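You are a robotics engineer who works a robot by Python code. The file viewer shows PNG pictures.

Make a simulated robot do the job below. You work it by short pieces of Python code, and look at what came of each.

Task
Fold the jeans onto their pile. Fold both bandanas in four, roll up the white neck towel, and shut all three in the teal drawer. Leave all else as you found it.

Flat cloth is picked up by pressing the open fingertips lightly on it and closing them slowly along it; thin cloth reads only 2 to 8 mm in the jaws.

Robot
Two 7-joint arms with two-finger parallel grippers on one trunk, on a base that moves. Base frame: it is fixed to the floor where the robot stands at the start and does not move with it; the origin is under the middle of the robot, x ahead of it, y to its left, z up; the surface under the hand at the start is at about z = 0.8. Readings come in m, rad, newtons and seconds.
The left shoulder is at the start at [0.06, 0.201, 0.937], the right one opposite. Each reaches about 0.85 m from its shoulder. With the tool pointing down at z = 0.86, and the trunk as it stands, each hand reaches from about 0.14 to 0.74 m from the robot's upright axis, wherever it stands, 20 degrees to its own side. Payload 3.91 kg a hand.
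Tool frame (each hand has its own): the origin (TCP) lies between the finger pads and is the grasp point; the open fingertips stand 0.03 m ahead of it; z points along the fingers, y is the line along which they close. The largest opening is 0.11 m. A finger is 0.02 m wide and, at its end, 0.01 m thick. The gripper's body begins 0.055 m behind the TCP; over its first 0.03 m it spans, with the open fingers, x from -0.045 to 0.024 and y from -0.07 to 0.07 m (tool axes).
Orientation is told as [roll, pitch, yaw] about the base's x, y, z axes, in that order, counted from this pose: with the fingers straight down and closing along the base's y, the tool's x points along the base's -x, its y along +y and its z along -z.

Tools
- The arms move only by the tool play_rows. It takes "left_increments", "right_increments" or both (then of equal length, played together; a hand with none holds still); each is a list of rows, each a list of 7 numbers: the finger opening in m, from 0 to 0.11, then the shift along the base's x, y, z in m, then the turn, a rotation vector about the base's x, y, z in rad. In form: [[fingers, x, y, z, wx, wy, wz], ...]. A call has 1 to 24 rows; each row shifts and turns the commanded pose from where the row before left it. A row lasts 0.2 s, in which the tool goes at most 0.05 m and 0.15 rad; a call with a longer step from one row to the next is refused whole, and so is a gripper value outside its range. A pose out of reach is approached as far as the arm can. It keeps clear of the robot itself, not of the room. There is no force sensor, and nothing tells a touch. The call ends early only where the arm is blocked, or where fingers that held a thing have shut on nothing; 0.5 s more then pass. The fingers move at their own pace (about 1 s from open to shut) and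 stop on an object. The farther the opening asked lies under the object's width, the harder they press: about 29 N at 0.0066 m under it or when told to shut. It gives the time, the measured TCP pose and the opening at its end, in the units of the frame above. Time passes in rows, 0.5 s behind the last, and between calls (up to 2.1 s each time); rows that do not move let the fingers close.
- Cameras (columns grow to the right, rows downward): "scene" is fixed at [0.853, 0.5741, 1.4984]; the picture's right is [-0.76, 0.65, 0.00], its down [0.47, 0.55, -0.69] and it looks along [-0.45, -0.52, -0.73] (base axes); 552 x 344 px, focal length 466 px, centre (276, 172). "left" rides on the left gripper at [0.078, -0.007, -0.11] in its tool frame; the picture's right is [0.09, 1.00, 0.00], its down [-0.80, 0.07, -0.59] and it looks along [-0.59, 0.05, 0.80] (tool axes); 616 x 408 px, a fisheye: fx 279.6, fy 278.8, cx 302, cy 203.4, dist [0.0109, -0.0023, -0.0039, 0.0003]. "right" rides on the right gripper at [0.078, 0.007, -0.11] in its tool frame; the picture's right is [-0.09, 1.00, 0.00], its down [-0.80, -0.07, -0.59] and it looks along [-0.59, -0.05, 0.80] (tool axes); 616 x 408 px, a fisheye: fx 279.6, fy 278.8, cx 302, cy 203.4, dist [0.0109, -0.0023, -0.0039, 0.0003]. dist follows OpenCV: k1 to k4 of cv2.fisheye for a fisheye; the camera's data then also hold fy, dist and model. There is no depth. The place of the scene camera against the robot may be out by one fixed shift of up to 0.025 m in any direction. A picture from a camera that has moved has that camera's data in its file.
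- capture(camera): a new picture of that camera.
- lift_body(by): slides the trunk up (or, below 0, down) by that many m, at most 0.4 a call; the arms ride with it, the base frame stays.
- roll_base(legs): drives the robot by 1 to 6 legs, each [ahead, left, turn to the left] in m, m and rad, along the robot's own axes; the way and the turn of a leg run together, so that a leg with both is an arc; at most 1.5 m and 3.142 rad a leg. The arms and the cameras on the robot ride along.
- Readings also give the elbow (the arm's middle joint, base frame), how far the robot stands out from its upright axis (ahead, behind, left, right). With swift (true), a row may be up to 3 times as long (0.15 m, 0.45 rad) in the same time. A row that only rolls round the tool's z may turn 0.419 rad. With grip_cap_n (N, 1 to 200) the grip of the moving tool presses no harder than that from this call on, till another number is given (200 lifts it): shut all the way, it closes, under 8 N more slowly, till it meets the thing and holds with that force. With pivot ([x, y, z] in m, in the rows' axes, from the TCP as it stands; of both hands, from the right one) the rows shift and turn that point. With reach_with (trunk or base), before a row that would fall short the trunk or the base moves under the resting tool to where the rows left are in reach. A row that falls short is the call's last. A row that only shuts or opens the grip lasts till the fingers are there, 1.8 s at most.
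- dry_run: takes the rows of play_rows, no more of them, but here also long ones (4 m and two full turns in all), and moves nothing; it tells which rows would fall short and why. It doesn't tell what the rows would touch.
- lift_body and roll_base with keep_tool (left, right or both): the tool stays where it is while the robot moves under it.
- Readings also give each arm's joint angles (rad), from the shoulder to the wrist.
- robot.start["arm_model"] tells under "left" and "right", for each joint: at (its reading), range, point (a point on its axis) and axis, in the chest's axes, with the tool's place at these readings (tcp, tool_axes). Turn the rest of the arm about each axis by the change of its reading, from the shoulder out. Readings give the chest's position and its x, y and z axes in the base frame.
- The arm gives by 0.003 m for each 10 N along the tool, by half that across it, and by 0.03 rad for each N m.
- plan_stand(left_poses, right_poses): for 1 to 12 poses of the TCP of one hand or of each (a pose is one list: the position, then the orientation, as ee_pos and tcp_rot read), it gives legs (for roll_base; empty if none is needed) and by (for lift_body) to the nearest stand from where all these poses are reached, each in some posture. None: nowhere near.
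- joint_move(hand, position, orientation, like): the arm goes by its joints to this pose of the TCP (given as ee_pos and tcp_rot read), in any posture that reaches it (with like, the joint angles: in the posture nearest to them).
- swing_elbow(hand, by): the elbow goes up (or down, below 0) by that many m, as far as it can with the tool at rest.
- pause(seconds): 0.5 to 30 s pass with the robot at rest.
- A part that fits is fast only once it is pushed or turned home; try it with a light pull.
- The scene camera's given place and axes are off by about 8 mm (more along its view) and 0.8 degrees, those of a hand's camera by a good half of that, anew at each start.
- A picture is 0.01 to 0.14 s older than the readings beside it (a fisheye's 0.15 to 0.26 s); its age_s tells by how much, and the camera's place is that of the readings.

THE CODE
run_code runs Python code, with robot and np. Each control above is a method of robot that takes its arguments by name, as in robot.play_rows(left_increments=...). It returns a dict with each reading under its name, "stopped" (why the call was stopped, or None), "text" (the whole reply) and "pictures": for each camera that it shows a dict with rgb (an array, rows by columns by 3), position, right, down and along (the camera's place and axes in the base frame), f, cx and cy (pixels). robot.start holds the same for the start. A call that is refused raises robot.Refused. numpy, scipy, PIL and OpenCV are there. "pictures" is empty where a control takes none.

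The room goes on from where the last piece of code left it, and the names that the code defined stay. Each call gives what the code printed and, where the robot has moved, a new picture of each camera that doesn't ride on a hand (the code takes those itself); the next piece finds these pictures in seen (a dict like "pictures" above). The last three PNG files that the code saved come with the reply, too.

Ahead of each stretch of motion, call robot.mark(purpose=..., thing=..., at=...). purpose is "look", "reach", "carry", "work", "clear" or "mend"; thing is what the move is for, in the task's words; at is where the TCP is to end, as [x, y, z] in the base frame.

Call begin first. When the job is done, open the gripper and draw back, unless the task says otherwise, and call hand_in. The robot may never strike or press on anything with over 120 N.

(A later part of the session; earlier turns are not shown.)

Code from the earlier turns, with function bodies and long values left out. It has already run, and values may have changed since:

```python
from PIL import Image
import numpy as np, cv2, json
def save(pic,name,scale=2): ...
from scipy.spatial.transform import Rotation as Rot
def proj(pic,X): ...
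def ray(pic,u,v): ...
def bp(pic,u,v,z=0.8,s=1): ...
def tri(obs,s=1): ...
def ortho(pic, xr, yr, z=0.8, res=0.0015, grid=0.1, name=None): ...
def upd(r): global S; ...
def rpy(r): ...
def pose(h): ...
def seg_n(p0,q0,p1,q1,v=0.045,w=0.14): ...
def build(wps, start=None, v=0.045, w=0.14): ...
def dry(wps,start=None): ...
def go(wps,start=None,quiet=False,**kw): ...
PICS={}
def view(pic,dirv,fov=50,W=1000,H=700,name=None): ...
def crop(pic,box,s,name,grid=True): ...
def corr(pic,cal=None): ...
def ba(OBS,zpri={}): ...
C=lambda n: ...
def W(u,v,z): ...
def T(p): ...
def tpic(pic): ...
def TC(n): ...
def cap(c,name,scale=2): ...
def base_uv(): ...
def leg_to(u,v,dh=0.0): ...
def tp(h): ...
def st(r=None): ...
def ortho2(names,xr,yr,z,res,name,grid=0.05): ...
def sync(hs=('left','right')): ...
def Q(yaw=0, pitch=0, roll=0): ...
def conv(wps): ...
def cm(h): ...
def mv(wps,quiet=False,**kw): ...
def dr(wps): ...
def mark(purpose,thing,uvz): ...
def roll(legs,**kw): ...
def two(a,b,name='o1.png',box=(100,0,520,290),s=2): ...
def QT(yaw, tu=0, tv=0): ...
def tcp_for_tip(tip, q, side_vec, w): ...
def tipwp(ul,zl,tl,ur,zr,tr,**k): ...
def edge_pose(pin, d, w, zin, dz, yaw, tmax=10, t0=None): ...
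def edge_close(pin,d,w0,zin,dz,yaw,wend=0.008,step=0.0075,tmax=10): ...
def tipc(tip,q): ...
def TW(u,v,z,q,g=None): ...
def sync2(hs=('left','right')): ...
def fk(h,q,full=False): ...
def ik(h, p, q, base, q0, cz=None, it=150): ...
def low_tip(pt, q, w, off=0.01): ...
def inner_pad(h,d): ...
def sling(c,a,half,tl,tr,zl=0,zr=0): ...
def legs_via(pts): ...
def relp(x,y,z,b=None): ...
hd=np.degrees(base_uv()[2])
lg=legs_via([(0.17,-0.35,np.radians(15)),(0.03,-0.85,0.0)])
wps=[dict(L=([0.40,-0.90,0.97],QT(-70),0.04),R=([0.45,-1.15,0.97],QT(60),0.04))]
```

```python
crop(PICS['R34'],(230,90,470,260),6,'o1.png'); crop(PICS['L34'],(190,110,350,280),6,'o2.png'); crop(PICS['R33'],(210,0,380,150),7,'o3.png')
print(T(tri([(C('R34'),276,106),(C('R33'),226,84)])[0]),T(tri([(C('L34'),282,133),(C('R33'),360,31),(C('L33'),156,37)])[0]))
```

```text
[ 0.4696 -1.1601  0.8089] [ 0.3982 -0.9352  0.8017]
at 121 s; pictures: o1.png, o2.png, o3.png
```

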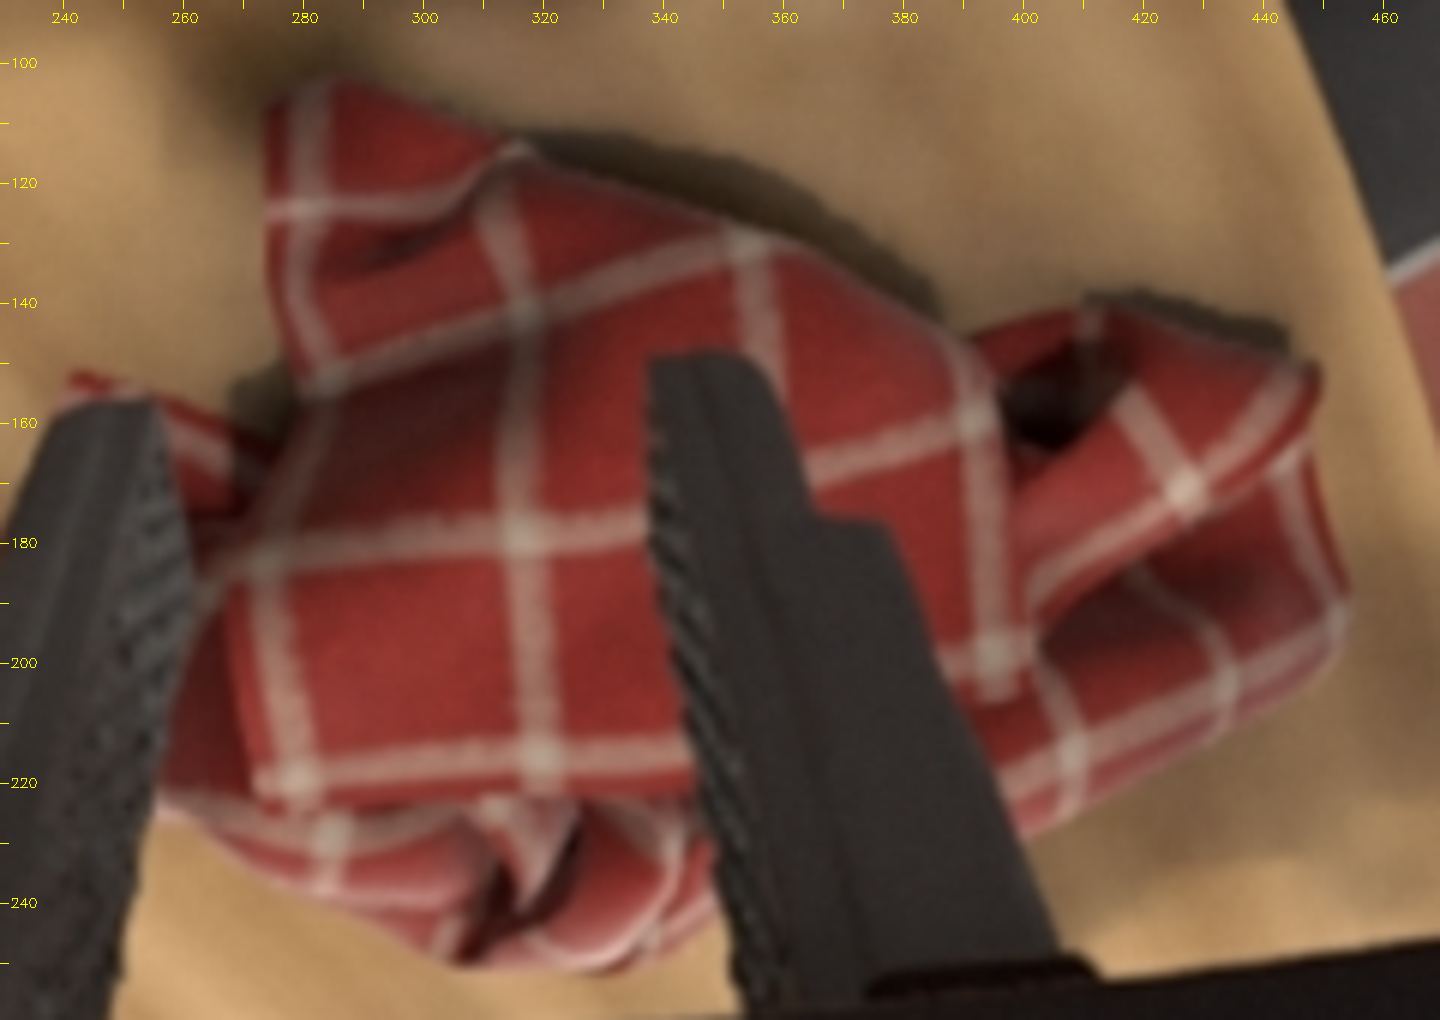

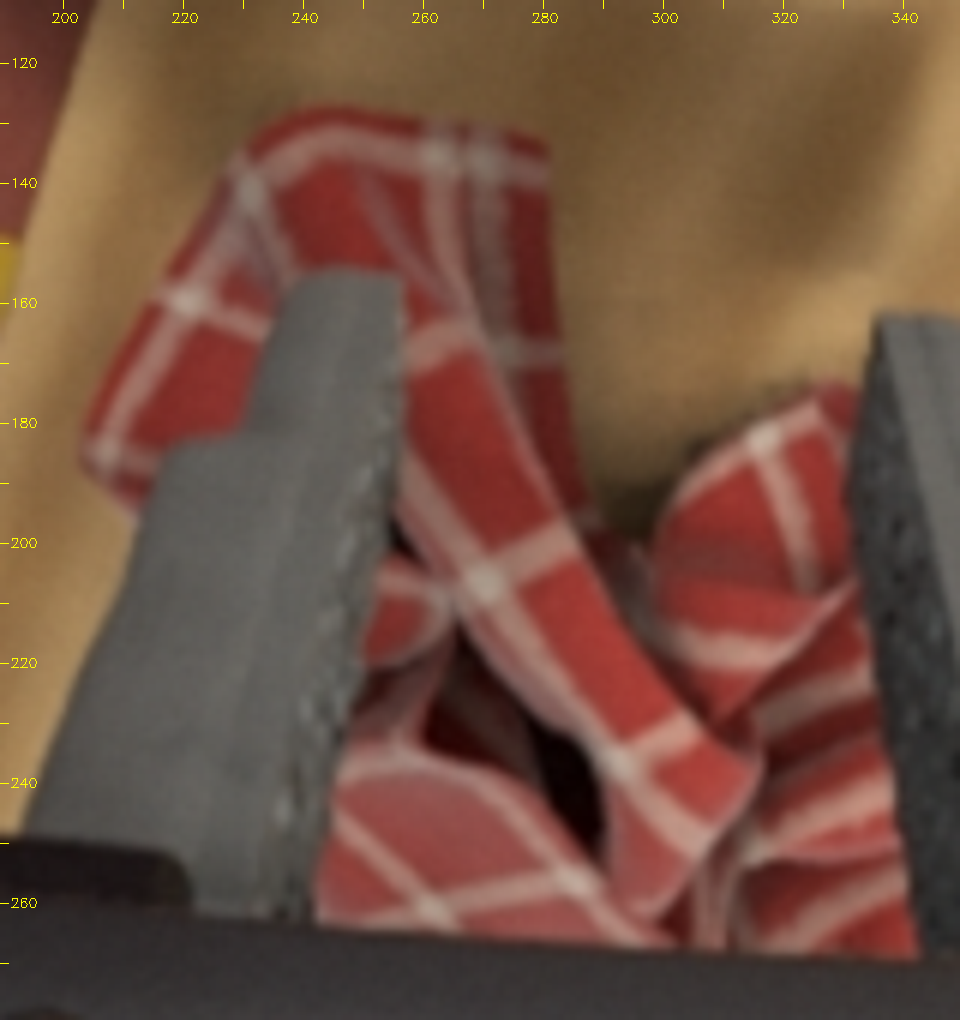

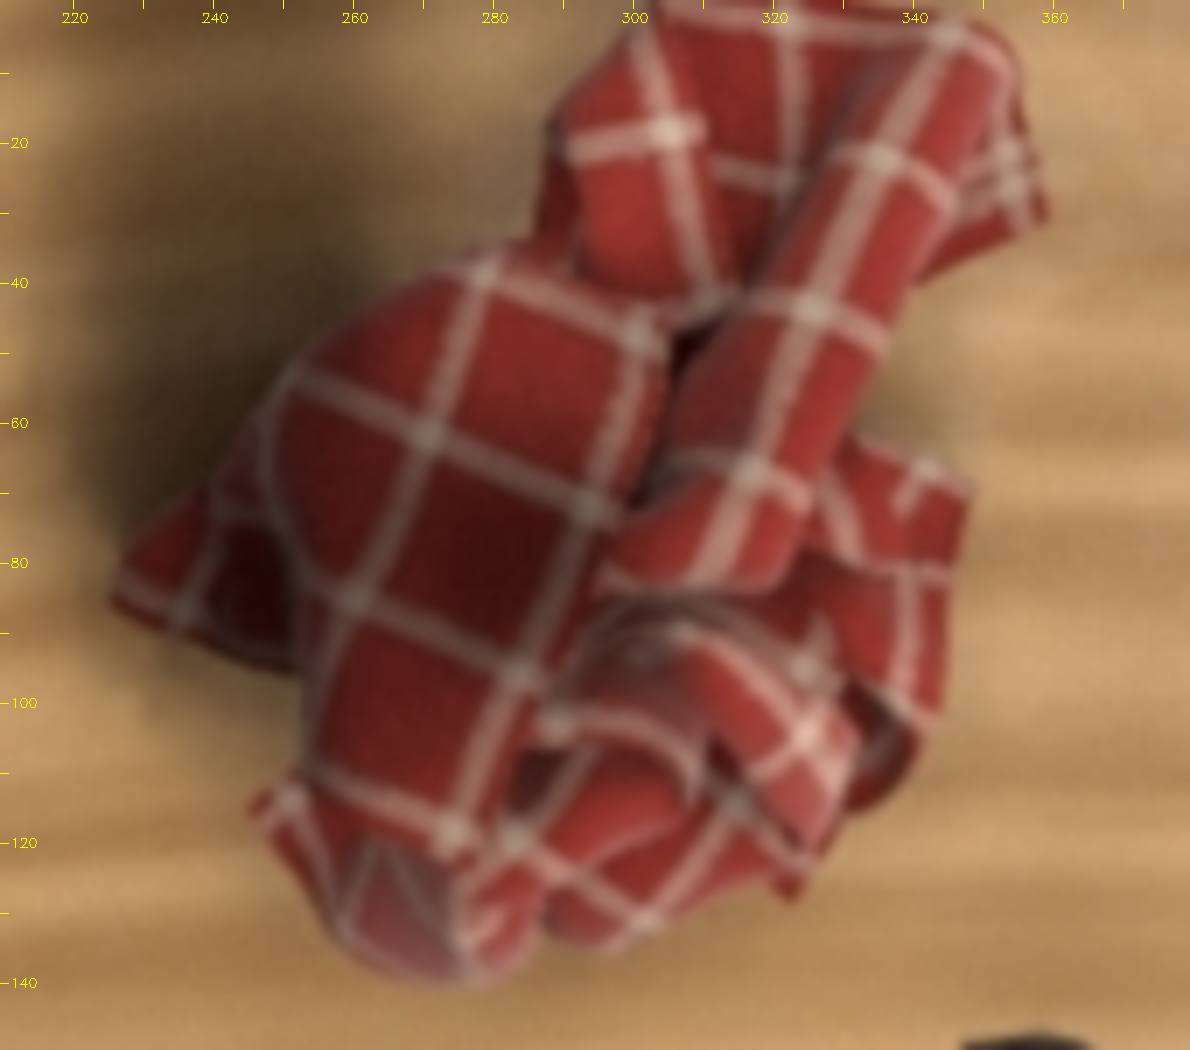

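```python
crop(PICS['L33'],(55,0,170,145),7,'o1.png')
def tr(*obs):
    X,e=tri([(C(n),u,v) for n,u,v in obs]); return T(X).round(4),np.round(e,4)
for nm,a,b in (('A cross',(279,219),(274,118)),('e1',(320,216),(283.5,96)),('e3',(395,198),(300.5,47)),('f1',(274.5,183),(255,111)),('mid',(317,179),(261,86)),('f2',(284,153),(252,91)),('under',(285,228),(282.5,119))):
    print(nm,tr(('R34',*a),('R33',*b)))
```

```text
A cross (array([ 0.5227, -1.0802,  0.8616]), array([0.0014, 0.0014]))
e1 (array([ 0.488 , -1.0618,  0.8635]), array([0.0008, 0.0008]))
e3 (array([ 0.4182, -1.0314,  0.8549]), array([0.0012, 0.0012]))
f1 (array([ 0.5095, -1.1095,  0.8483]), array([0.0014, 0.0014]))
mid (array([ 0.4704, -1.094 ,  0.8558]), array([0.0003, 0.0003]))
f2 (array([ 0.4887, -1.1171,  0.8162]), array([0.0037, 0.0037]))
under (array([ 0.5254, -1.0673,  0.8614]), array([0.0011, 0.0011]))
at 121 s; pictures: o1.png
```

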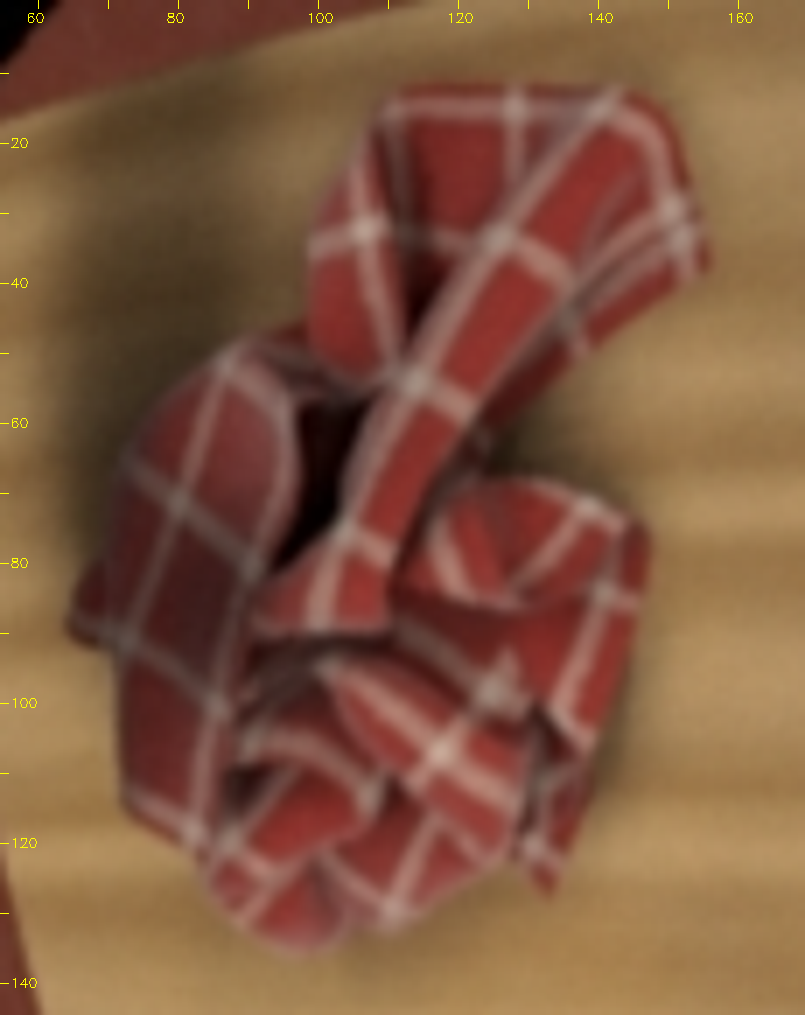

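```python
print(tr(('R33',322,129),('L33',133,127.5)))
wps=[dict(L=([0.40,-0.925,0.90],QT(26,0,-8),0.04),R=([0.575,-1.03,0.94],QT(75,12),0.04))]
if dr(wps):
    mark("reach","red bandana",wps[-1]['R'][0]); mv(wps)
cap('right','R35',2); cap('left','L35',2)
ims=[ortho(TC('L35'),(0.32,0.48),(-1.03,-0.87),z=0.803,res=0.00022,grid=0.02),ortho(TC('R35'),(0.46,0.62),(-1.08,-0.92),z=0.803,res=0.00022,grid=0.02)]
Image.fromarray(np.hstack([i[:720] for i in ims])).save('o1.png')
```

```text
(array([ 0.569 , -1.0045,  0.8003]), array([0.0001, 0.0001]))
every row is in reach
t 124.5 stopped None base uv [ 0.0344 -0.8568  0.0017] chest z 1.1177
  left [ 0.4002 -0.9265  0.8994] [-0.124   0.065   0.4487] w 0.0405 q [-1.176, 1.121, -0.7, 1.859, 0.862, 0.639, 0.429] el [ 0.21 -0.87  1.35]
  right [ 0.5743 -1.0311  0.9386] [-0.197  -0.059   1.3187] w 0.0401 q [-0.494, 0.845, -0.62, 1.679, 0.183, 0.538, -1.398] el [ 0.32 -1.02  1.37]
  err right [-0.6986 -1.0546 -1.4   ] mm 0.009
  err left [ 0.1528 -1.5128 -0.6   ] mm 0.005
at 124 s; pictures: scene, R35.png, L35.png, o1.png
```

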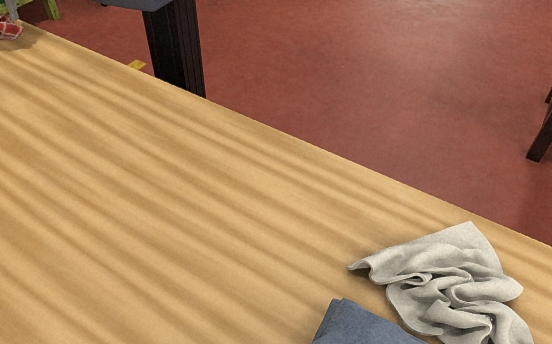

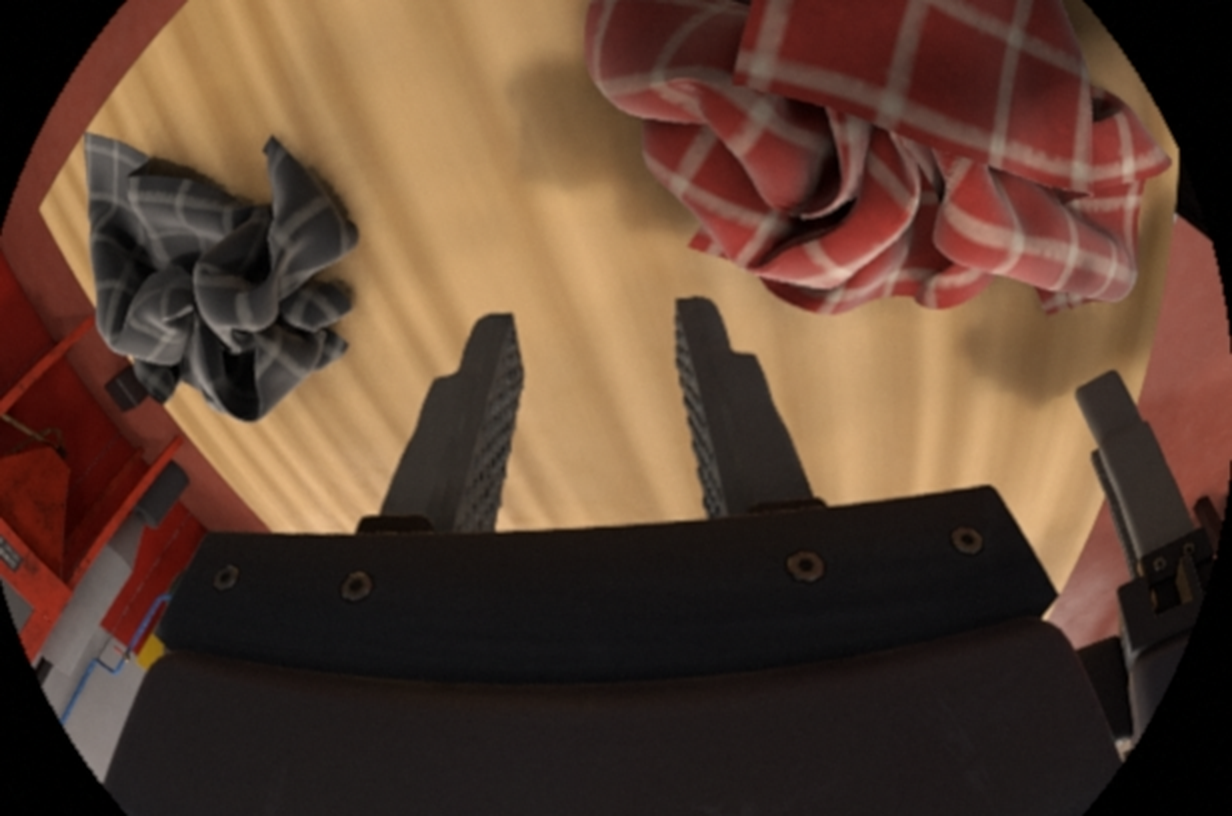

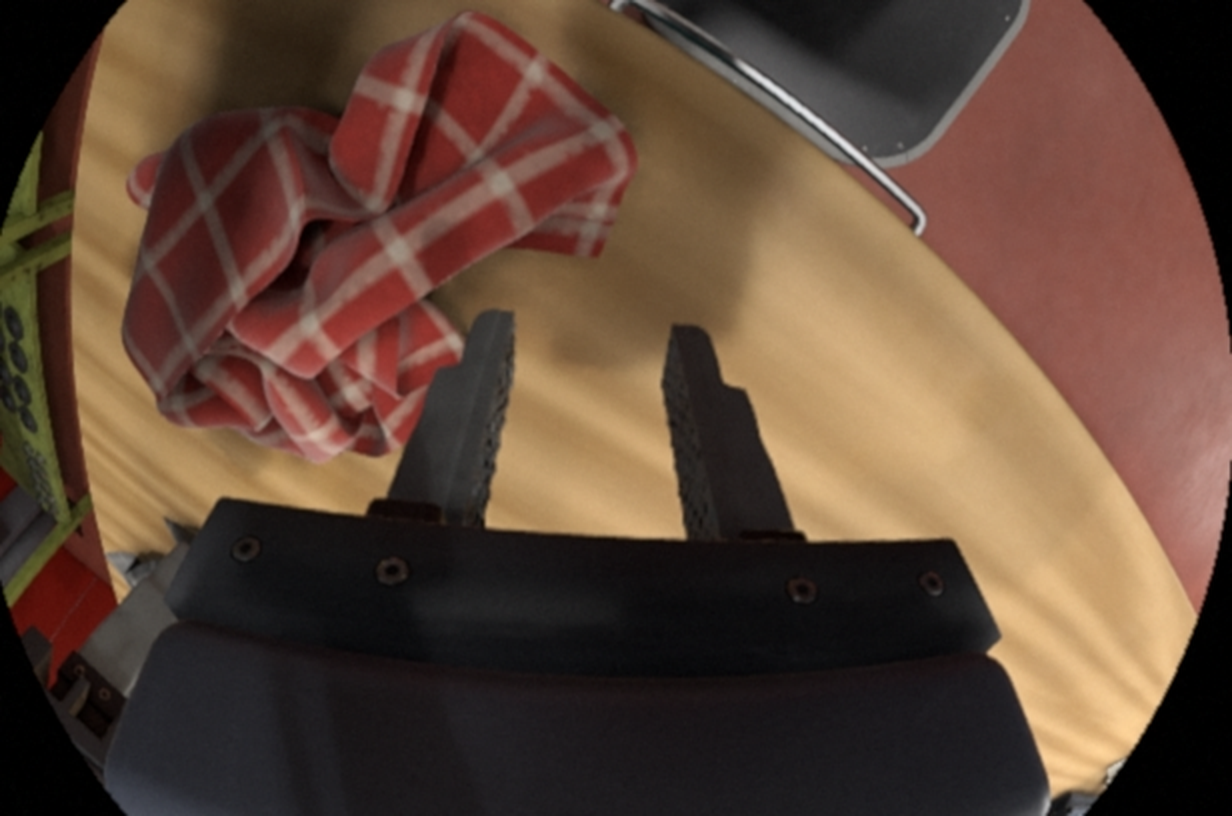

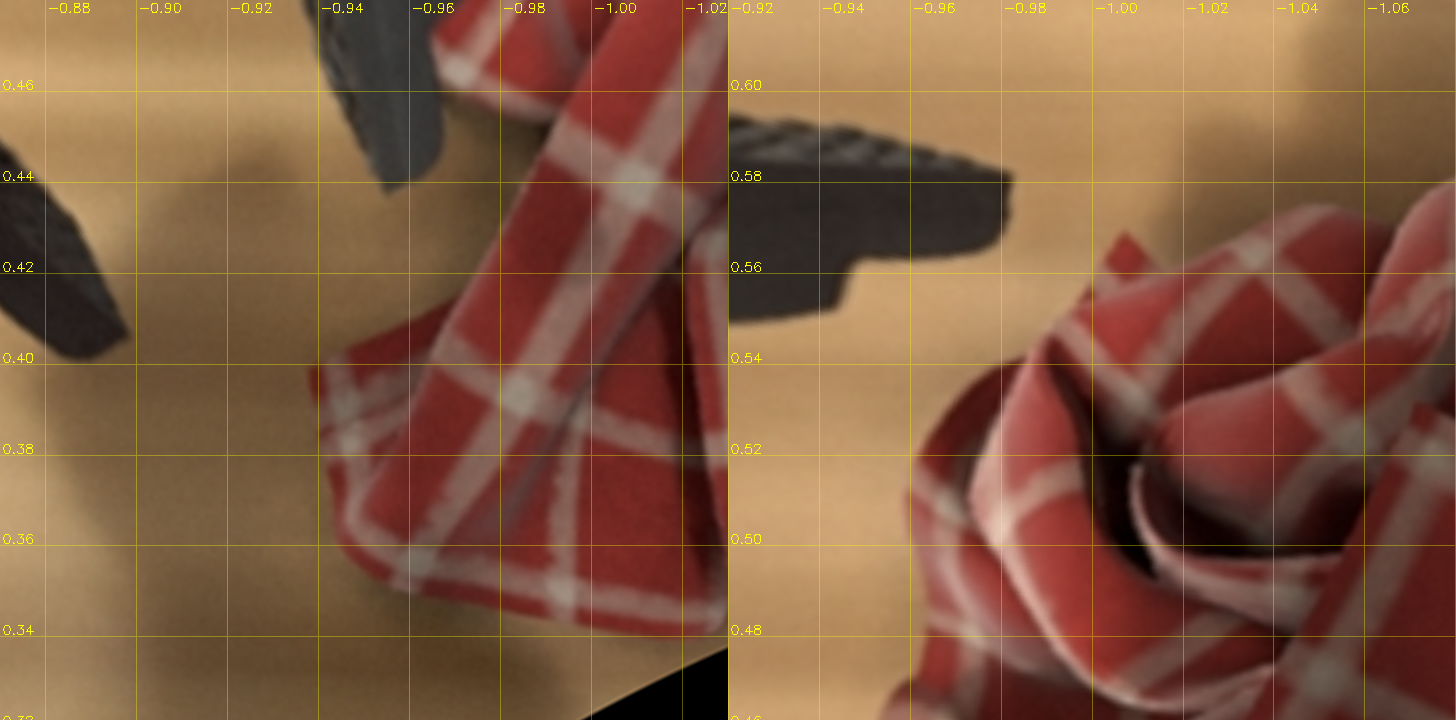

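```python
ZT=0.801
d=np.array([0.43,-0.9]); d/=np.linalg.norm(d); pin=(0.4065,-0.9666)
p,q=edge_pose(pin,d,0.036,ZT-0.0002,0.002,26)
cl=edge_close(pin,d,0.036,ZT+0.0003,0.002,26,wend=0.004,step=0.006,tmax=8)
mark("reach","red bandana",p)
mv([dict(L=(p+[0,0,0.025],q,0.036),v=0.03),dict(L=(p,q),n=3)])
mark("work","red bandana",cl[-1][0])
tipB=cl[-1][0]-[0,0,0.03]
mv([dict(L=c) for c in cl]+[dict(L=cl[-1],n=2),dict(L=TW(tipB[0]-0.003,tipB[1]+0.012,0.83,QT(26,8,-30)))])
cap('left','L36',2); cap('right','R36',2)
```

```text
t 125.9 stopped None base uv [ 0.0344 -0.8568  0.0017] chest z 1.1179
  left [ 0.3981 -0.9505  0.8319] [-0.047   0.005   0.4527] w 0.0355 q [-1.19, 1.342, -0.646, 1.733, 0.874, 0.579, 0.541] el [ 0.22 -0.91  1.29]
  right [ 0.5736 -1.0312  0.9388] [-0.199  -0.059   1.3187] w 0.0401 q [-0.496, 0.843, -0.62, 1.681, 0.183, 0.536, -1.398] el [ 0.32 -1.02  1.37]
  err left [ 0.1006 -1.4424  2.0375] mm 0.006
t 129.7 stopped None base uv [ 0.0344 -0.8568  0.0017] chest z 1.1168
  left [ 0.3972 -0.9352  0.856 ] [-0.532   0.098   0.4287] w 0.0029 q [-0.154, 1.094, 0.36, 2.054, 0.86, -0.253, -0.141] el [ 0.39 -0.64  1.28]
  right [ 0.5737 -1.0309  0.939 ] [-0.199  -0.059   1.3187] w 0.0401 q [-0.497, 0.84, -0.621, 1.682, 0.182, 0.538, -1.398] el [ 0.32 -1.02  1.37]
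  err left [ 0.3324 -1.116   0.298 ] mm 0.003
at 130 s; pictures: scene, L36.png, R36.png
```

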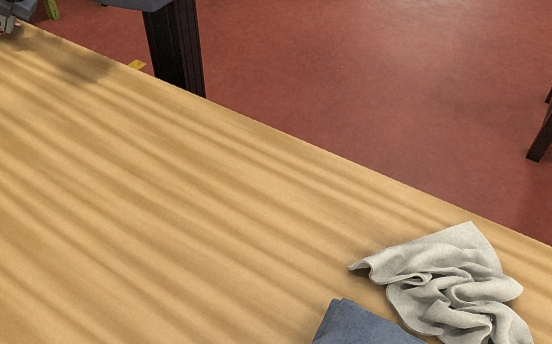

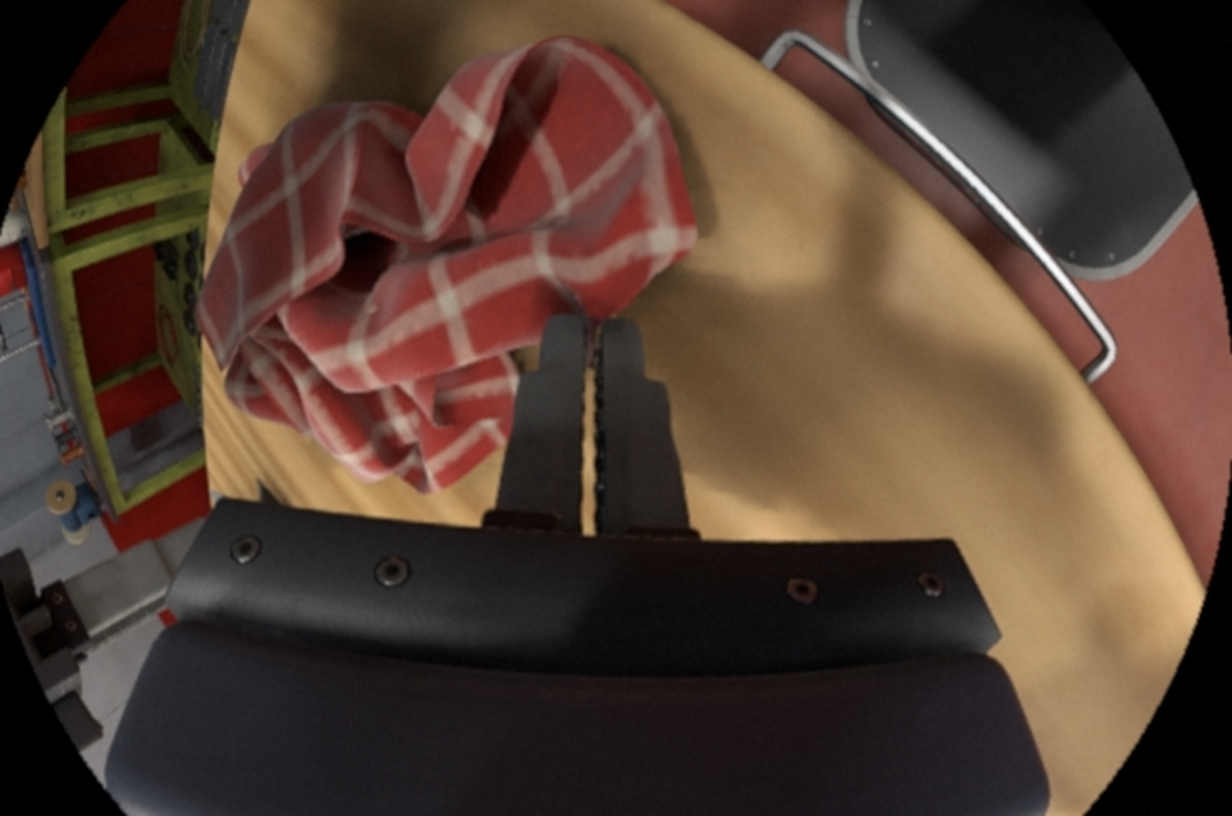

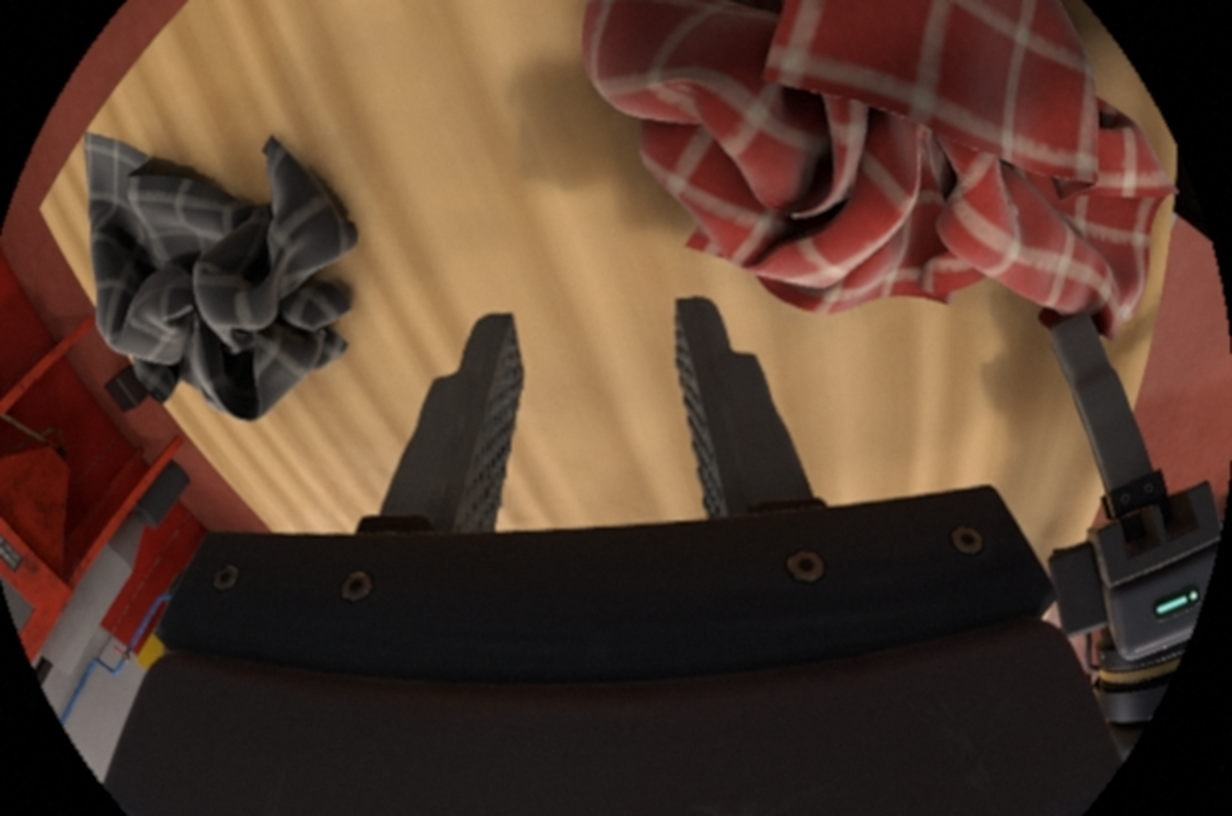

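```python
tipC=T(bp(C('R36'),342.5,123.5,0.802)); print(tipC)
fw=np.array([np.cos(np.radians(12)),np.sin(np.radians(12)),0])
c_=np.array([tipC[0],tipC[1]-0.001,0.8302])
mark("reach","red bandana",c_-0.011*fw)
mv([dict(R=(c_+0.002*fw+[0,0,0.04],QT(12),0.044)),dict(R=(c_+0.001*fw+[0,0,0.004],),n=3),dict(R=(c_-0.011*fw,),n=2)])
cap('right','R37',2); cap('left','L37',2)
```

```text
[ 0.5698 -1.006   0.802 ]
t 132.8 stopped None base uv [ 0.0344 -0.8568  0.0017] chest z 1.1173
  left [ 0.3969 -0.9347  0.8554] [-0.532   0.099   0.4297] w 0.0029 q [-0.152, 1.096, 0.361, 2.054, 0.859, -0.255, -0.14] el [ 0.39 -0.64  1.28]
  right [ 0.5586 -1.0092  0.8303] [ 0.002  -0.002   0.2187] w 0.0441 q [-0.518, 1.218, -0.761, 1.534, 0.607, 0.668, -0.548] el [ 0.37 -0.95  1.28]
  err right [-0.4204  0.0836  0.1   ] mm 0.01
at 133 s; pictures: scene, R37.png, L37.png
```

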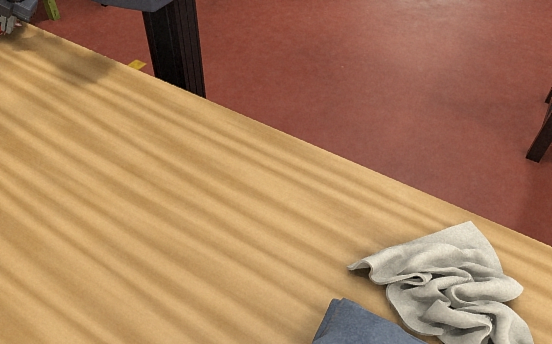

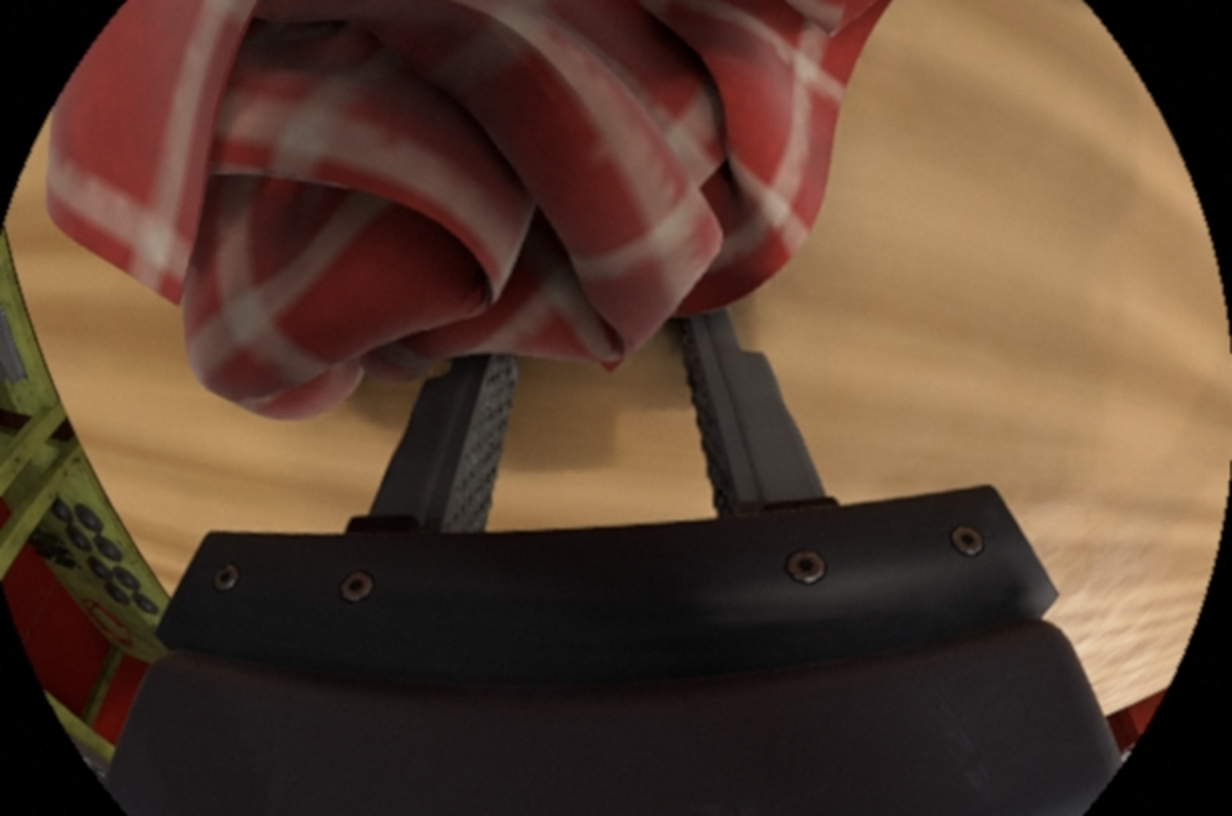

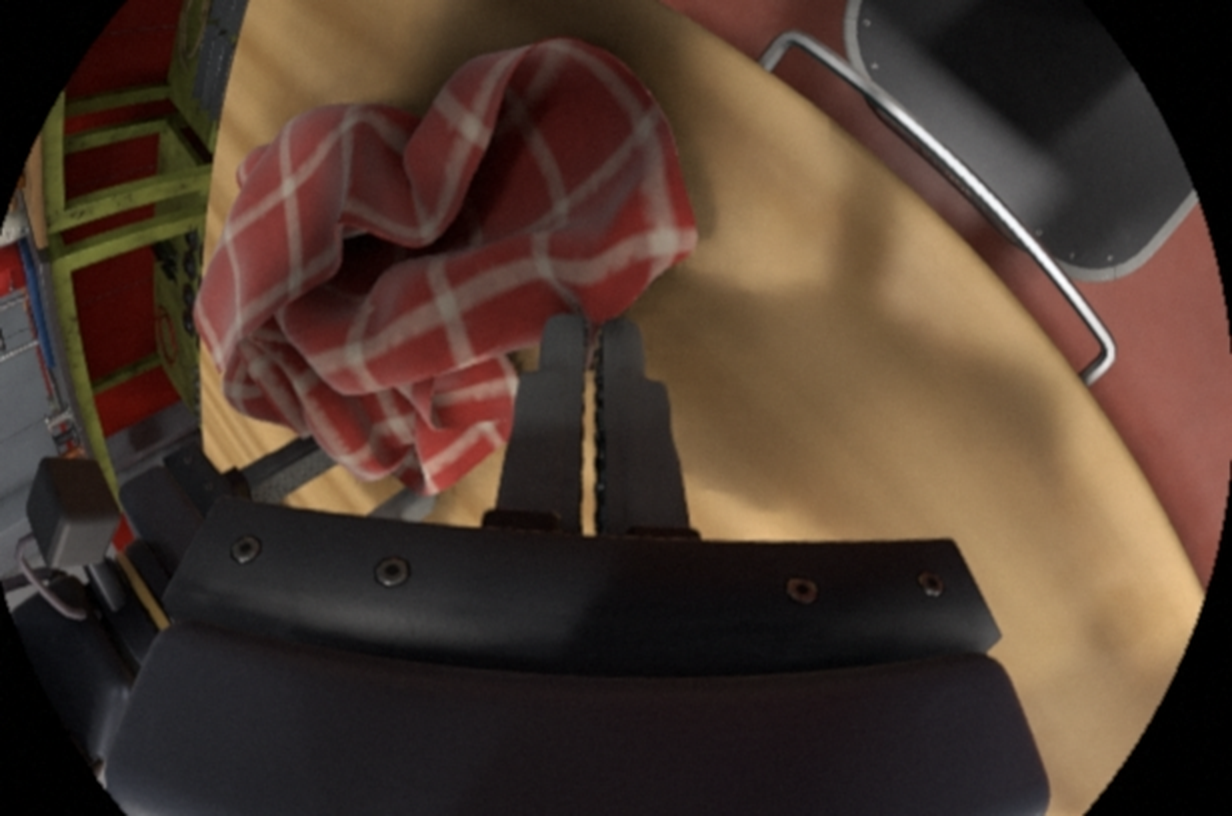

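```python
p,q=cm('right')
mark("work","red bandana",p+[0.03,0,0.03])
mv([dict(R=(p+[0,0,-0.001],None,0.0),n=7,ramp=True),dict(R=(None,),n=2),dict(R=(p+[0.035,0.0,0.03],),n=3)])
cap('right','R38',2)
```

```text
t 137.6 stopped None base uv [ 0.0344 -0.8568  0.0017] chest z 1.1172
  left [ 0.3968 -0.9349  0.8555] [-0.532   0.1     0.4287] w 0.0029 q [-0.154, 1.096, 0.361, 2.056, 0.859, -0.255, -0.14] el [ 0.39 -0.64  1.28]
  right [ 0.5926 -1.0105  0.8591] [-0.     -0.002   0.2117] w 0.0019 q [-0.511, 1.215, -0.801, 1.398, 0.56, 0.805, -0.483] el [ 0.37 -0.95  1.28]
  err right [-1.4029 -1.1867 -1.1   ] mm 0.003
at 138 s; pictures: scene, R38.png
```

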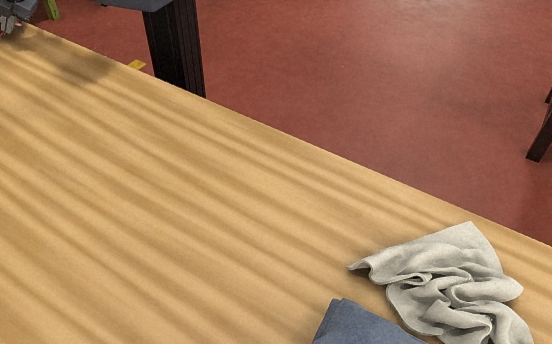

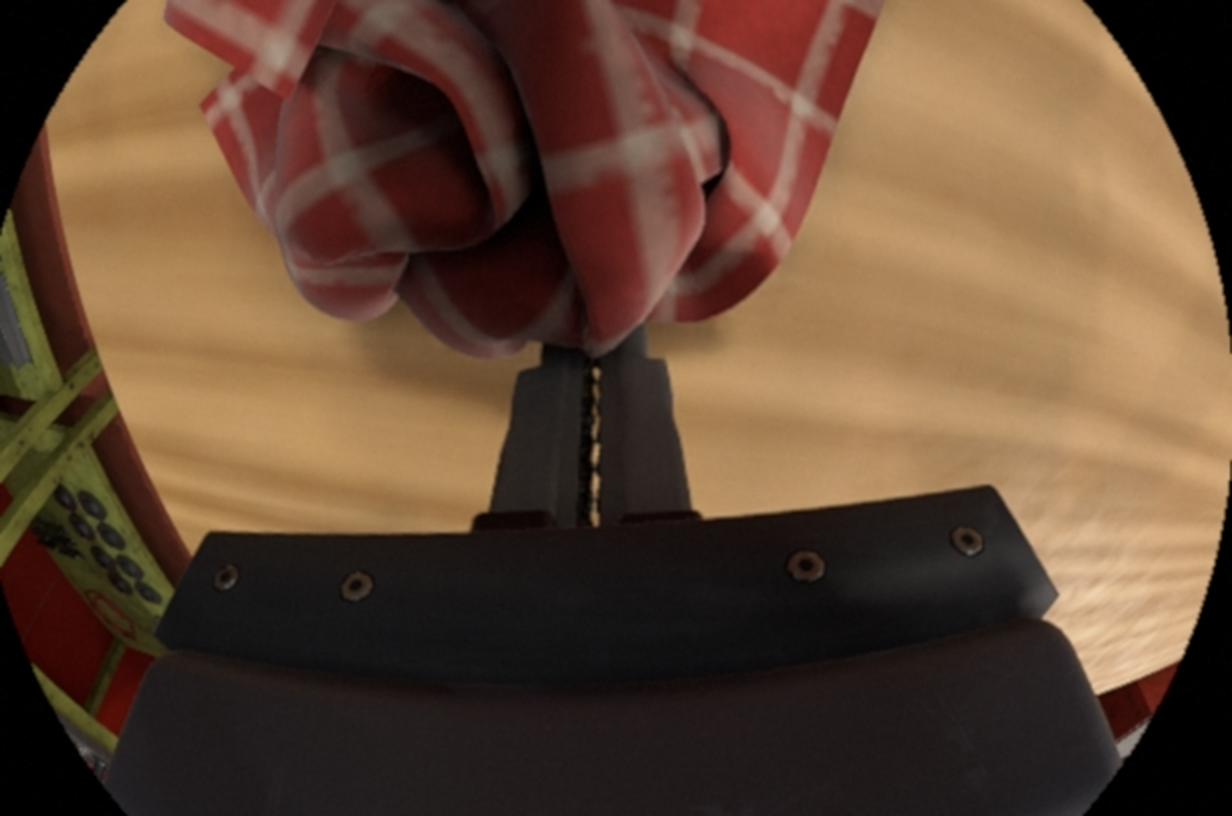

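```python
mark("work","red bandana",[0.53,-1.02,1.05])
wps=[dict(L=TW(0.43,-0.87,0.92,QT(10,5,-25)),R=TW(0.58,-1.02,0.93,QT(30,0,5)),v=0.035),dict(L=TW(0.50,-0.76,1.02,QT(0,10,-25)),R=TW(0.55,-1.02,1.02,QT(40,5,15)),v=0.035)]
if dr(wps): mv(wps)
cap('right','R39',2); cap('left','L39',2)
```

```text
every row is in reach
t 140.6 stopped None base uv [ 0.0344 -0.8568  0.0017] chest z 1.117
  left [ 0.4942 -0.7503  1.0456] [-0.44   -0.162   0.0407] w 0.0029 q [-0.562, 0.459, -0.538, 1.894, 0.468, 0.724, -0.274] el [ 0.22 -0.62  1.43]
  right [ 0.547  -1.0293  1.0474] [ 0.147  -0.236   0.6847] w 0.0019 q [-0.565, 0.627, -0.763, 1.616, 0.41, 0.981, -1.005] el [ 0.26 -1.05  1.41]
  err right [-0.4235 -1.5747 -1.4649] mm 0.004
  err left [-0.7431 -2.8741 -1.1478] mm 0.008
at 141 s; pictures: scene, R39.png, L39.png
```

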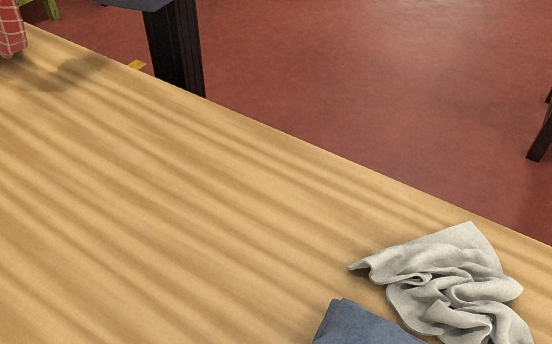

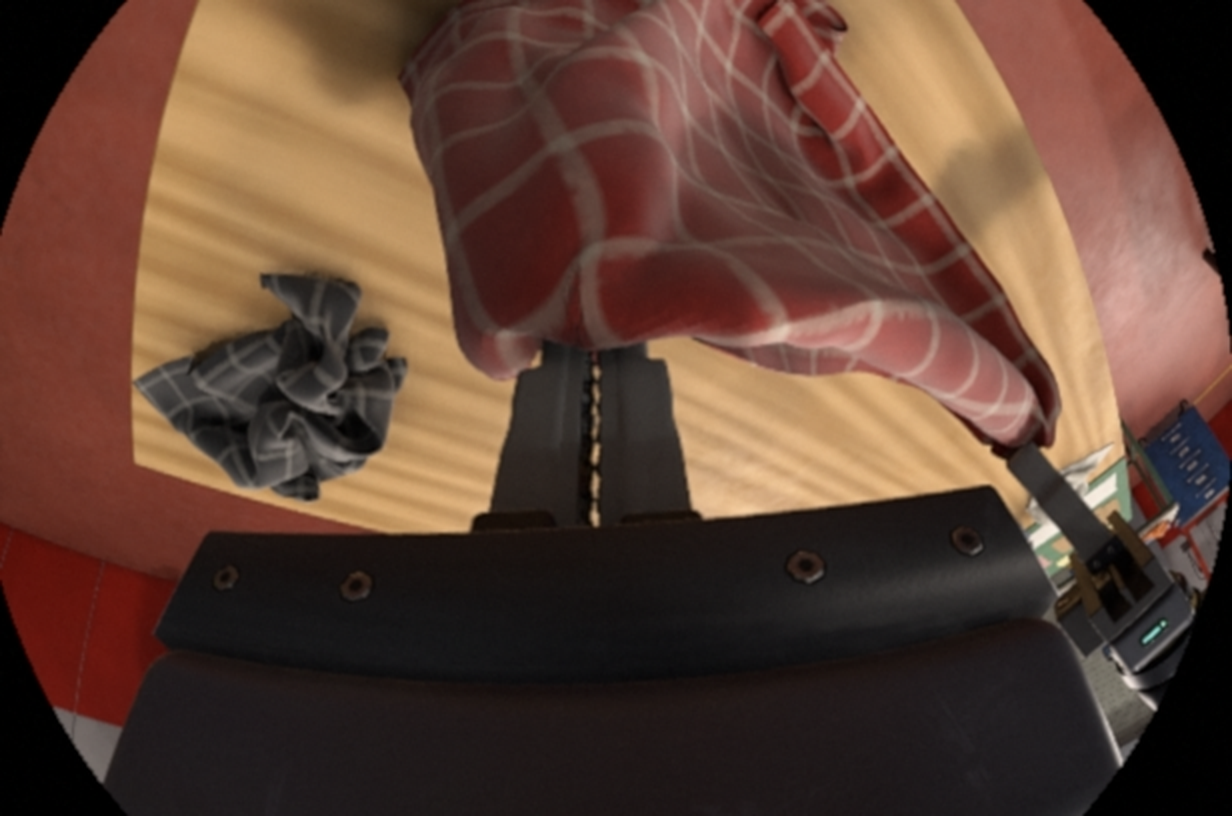

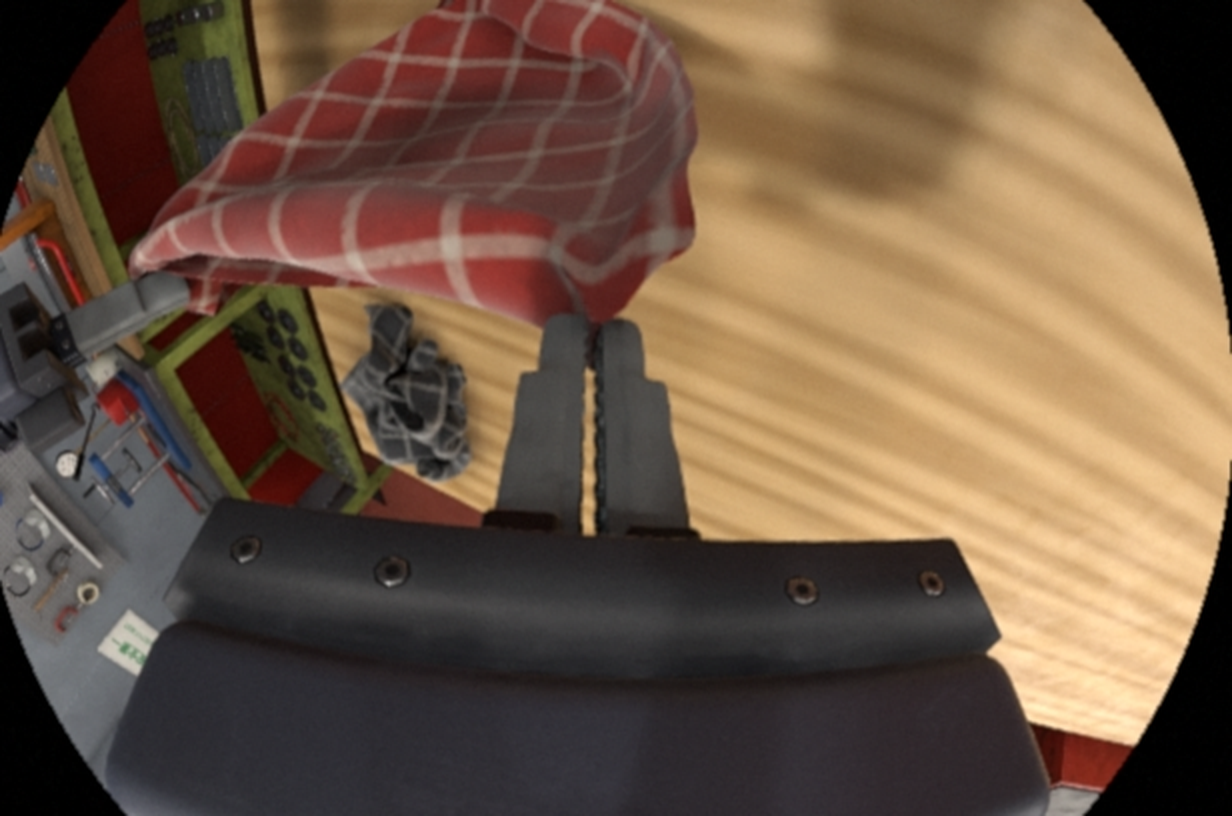

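```python
crop(PICS['L39'],(0,80,200,200),6,'o1.png')
mark("work","red bandana",[0.75,-0.53,1.28])
wps=[dict(L=TW(0.56,-0.715,1.15,QT(0,20,-20)),R=TW(0.57,-0.995,1.15,QT(20,20,15))),dict(L=TW(0.66,-0.715,1.26,QT(0,35,-15)),R=TW(0.66,-0.995,1.26,QT(0,35,15)))]
if dr(wps):
    mv(wps); roll([leg_to(0.16,-0.64)])
cap('right','R40',2); cap('left','L40',2)
```

```text
every row is in reach
t 143.2 stopped None base uv [ 0.0344 -0.8568  0.0017] chest z 1.1177
  left [ 0.6425 -0.7099  1.283 ] [-0.3    -0.602   0.0947] w 0.0029 q [-0.681, 0.463, -0.656, 1.185, 0.176, 0.983, -0.003] el [ 0.21 -0.64  1.43]
  right [ 0.6427 -1.003   1.2828] [ 0.298  -0.604  -0.0903] w 0.0019 q [-0.859, 0.553, -1.031, 1.194, 0.463, 1.025, -0.175] el [ 0.21 -1.03  1.43]
  err right [-0.3299 -0.6657 -0.8149] mm 0.003
  err left [-0.445  -2.1534 -0.6149] mm 0.001
t 145.4 stopped None base uv [ 0.1585 -0.6372  0.0047] chest z 1.1177
  left [ 0.7662 -0.4904  1.2821] [-0.3    -0.6     0.0927] w 0.0029 q [-0.681, 0.464, -0.656, 1.187, 0.176, 0.983, -0.003] el [ 0.34 -0.42  1.43]
  right [ 0.7663 -0.7834  1.2818] [ 0.297  -0.604  -0.0863] w 0.0019 q [-0.859, 0.553, -1.03, 1.194, 0.463, 1.025, -0.176] el [ 0.34 -0.81  1.43]
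at 146 s; pictures: scene, o1.png, R40.png, L40.png
```

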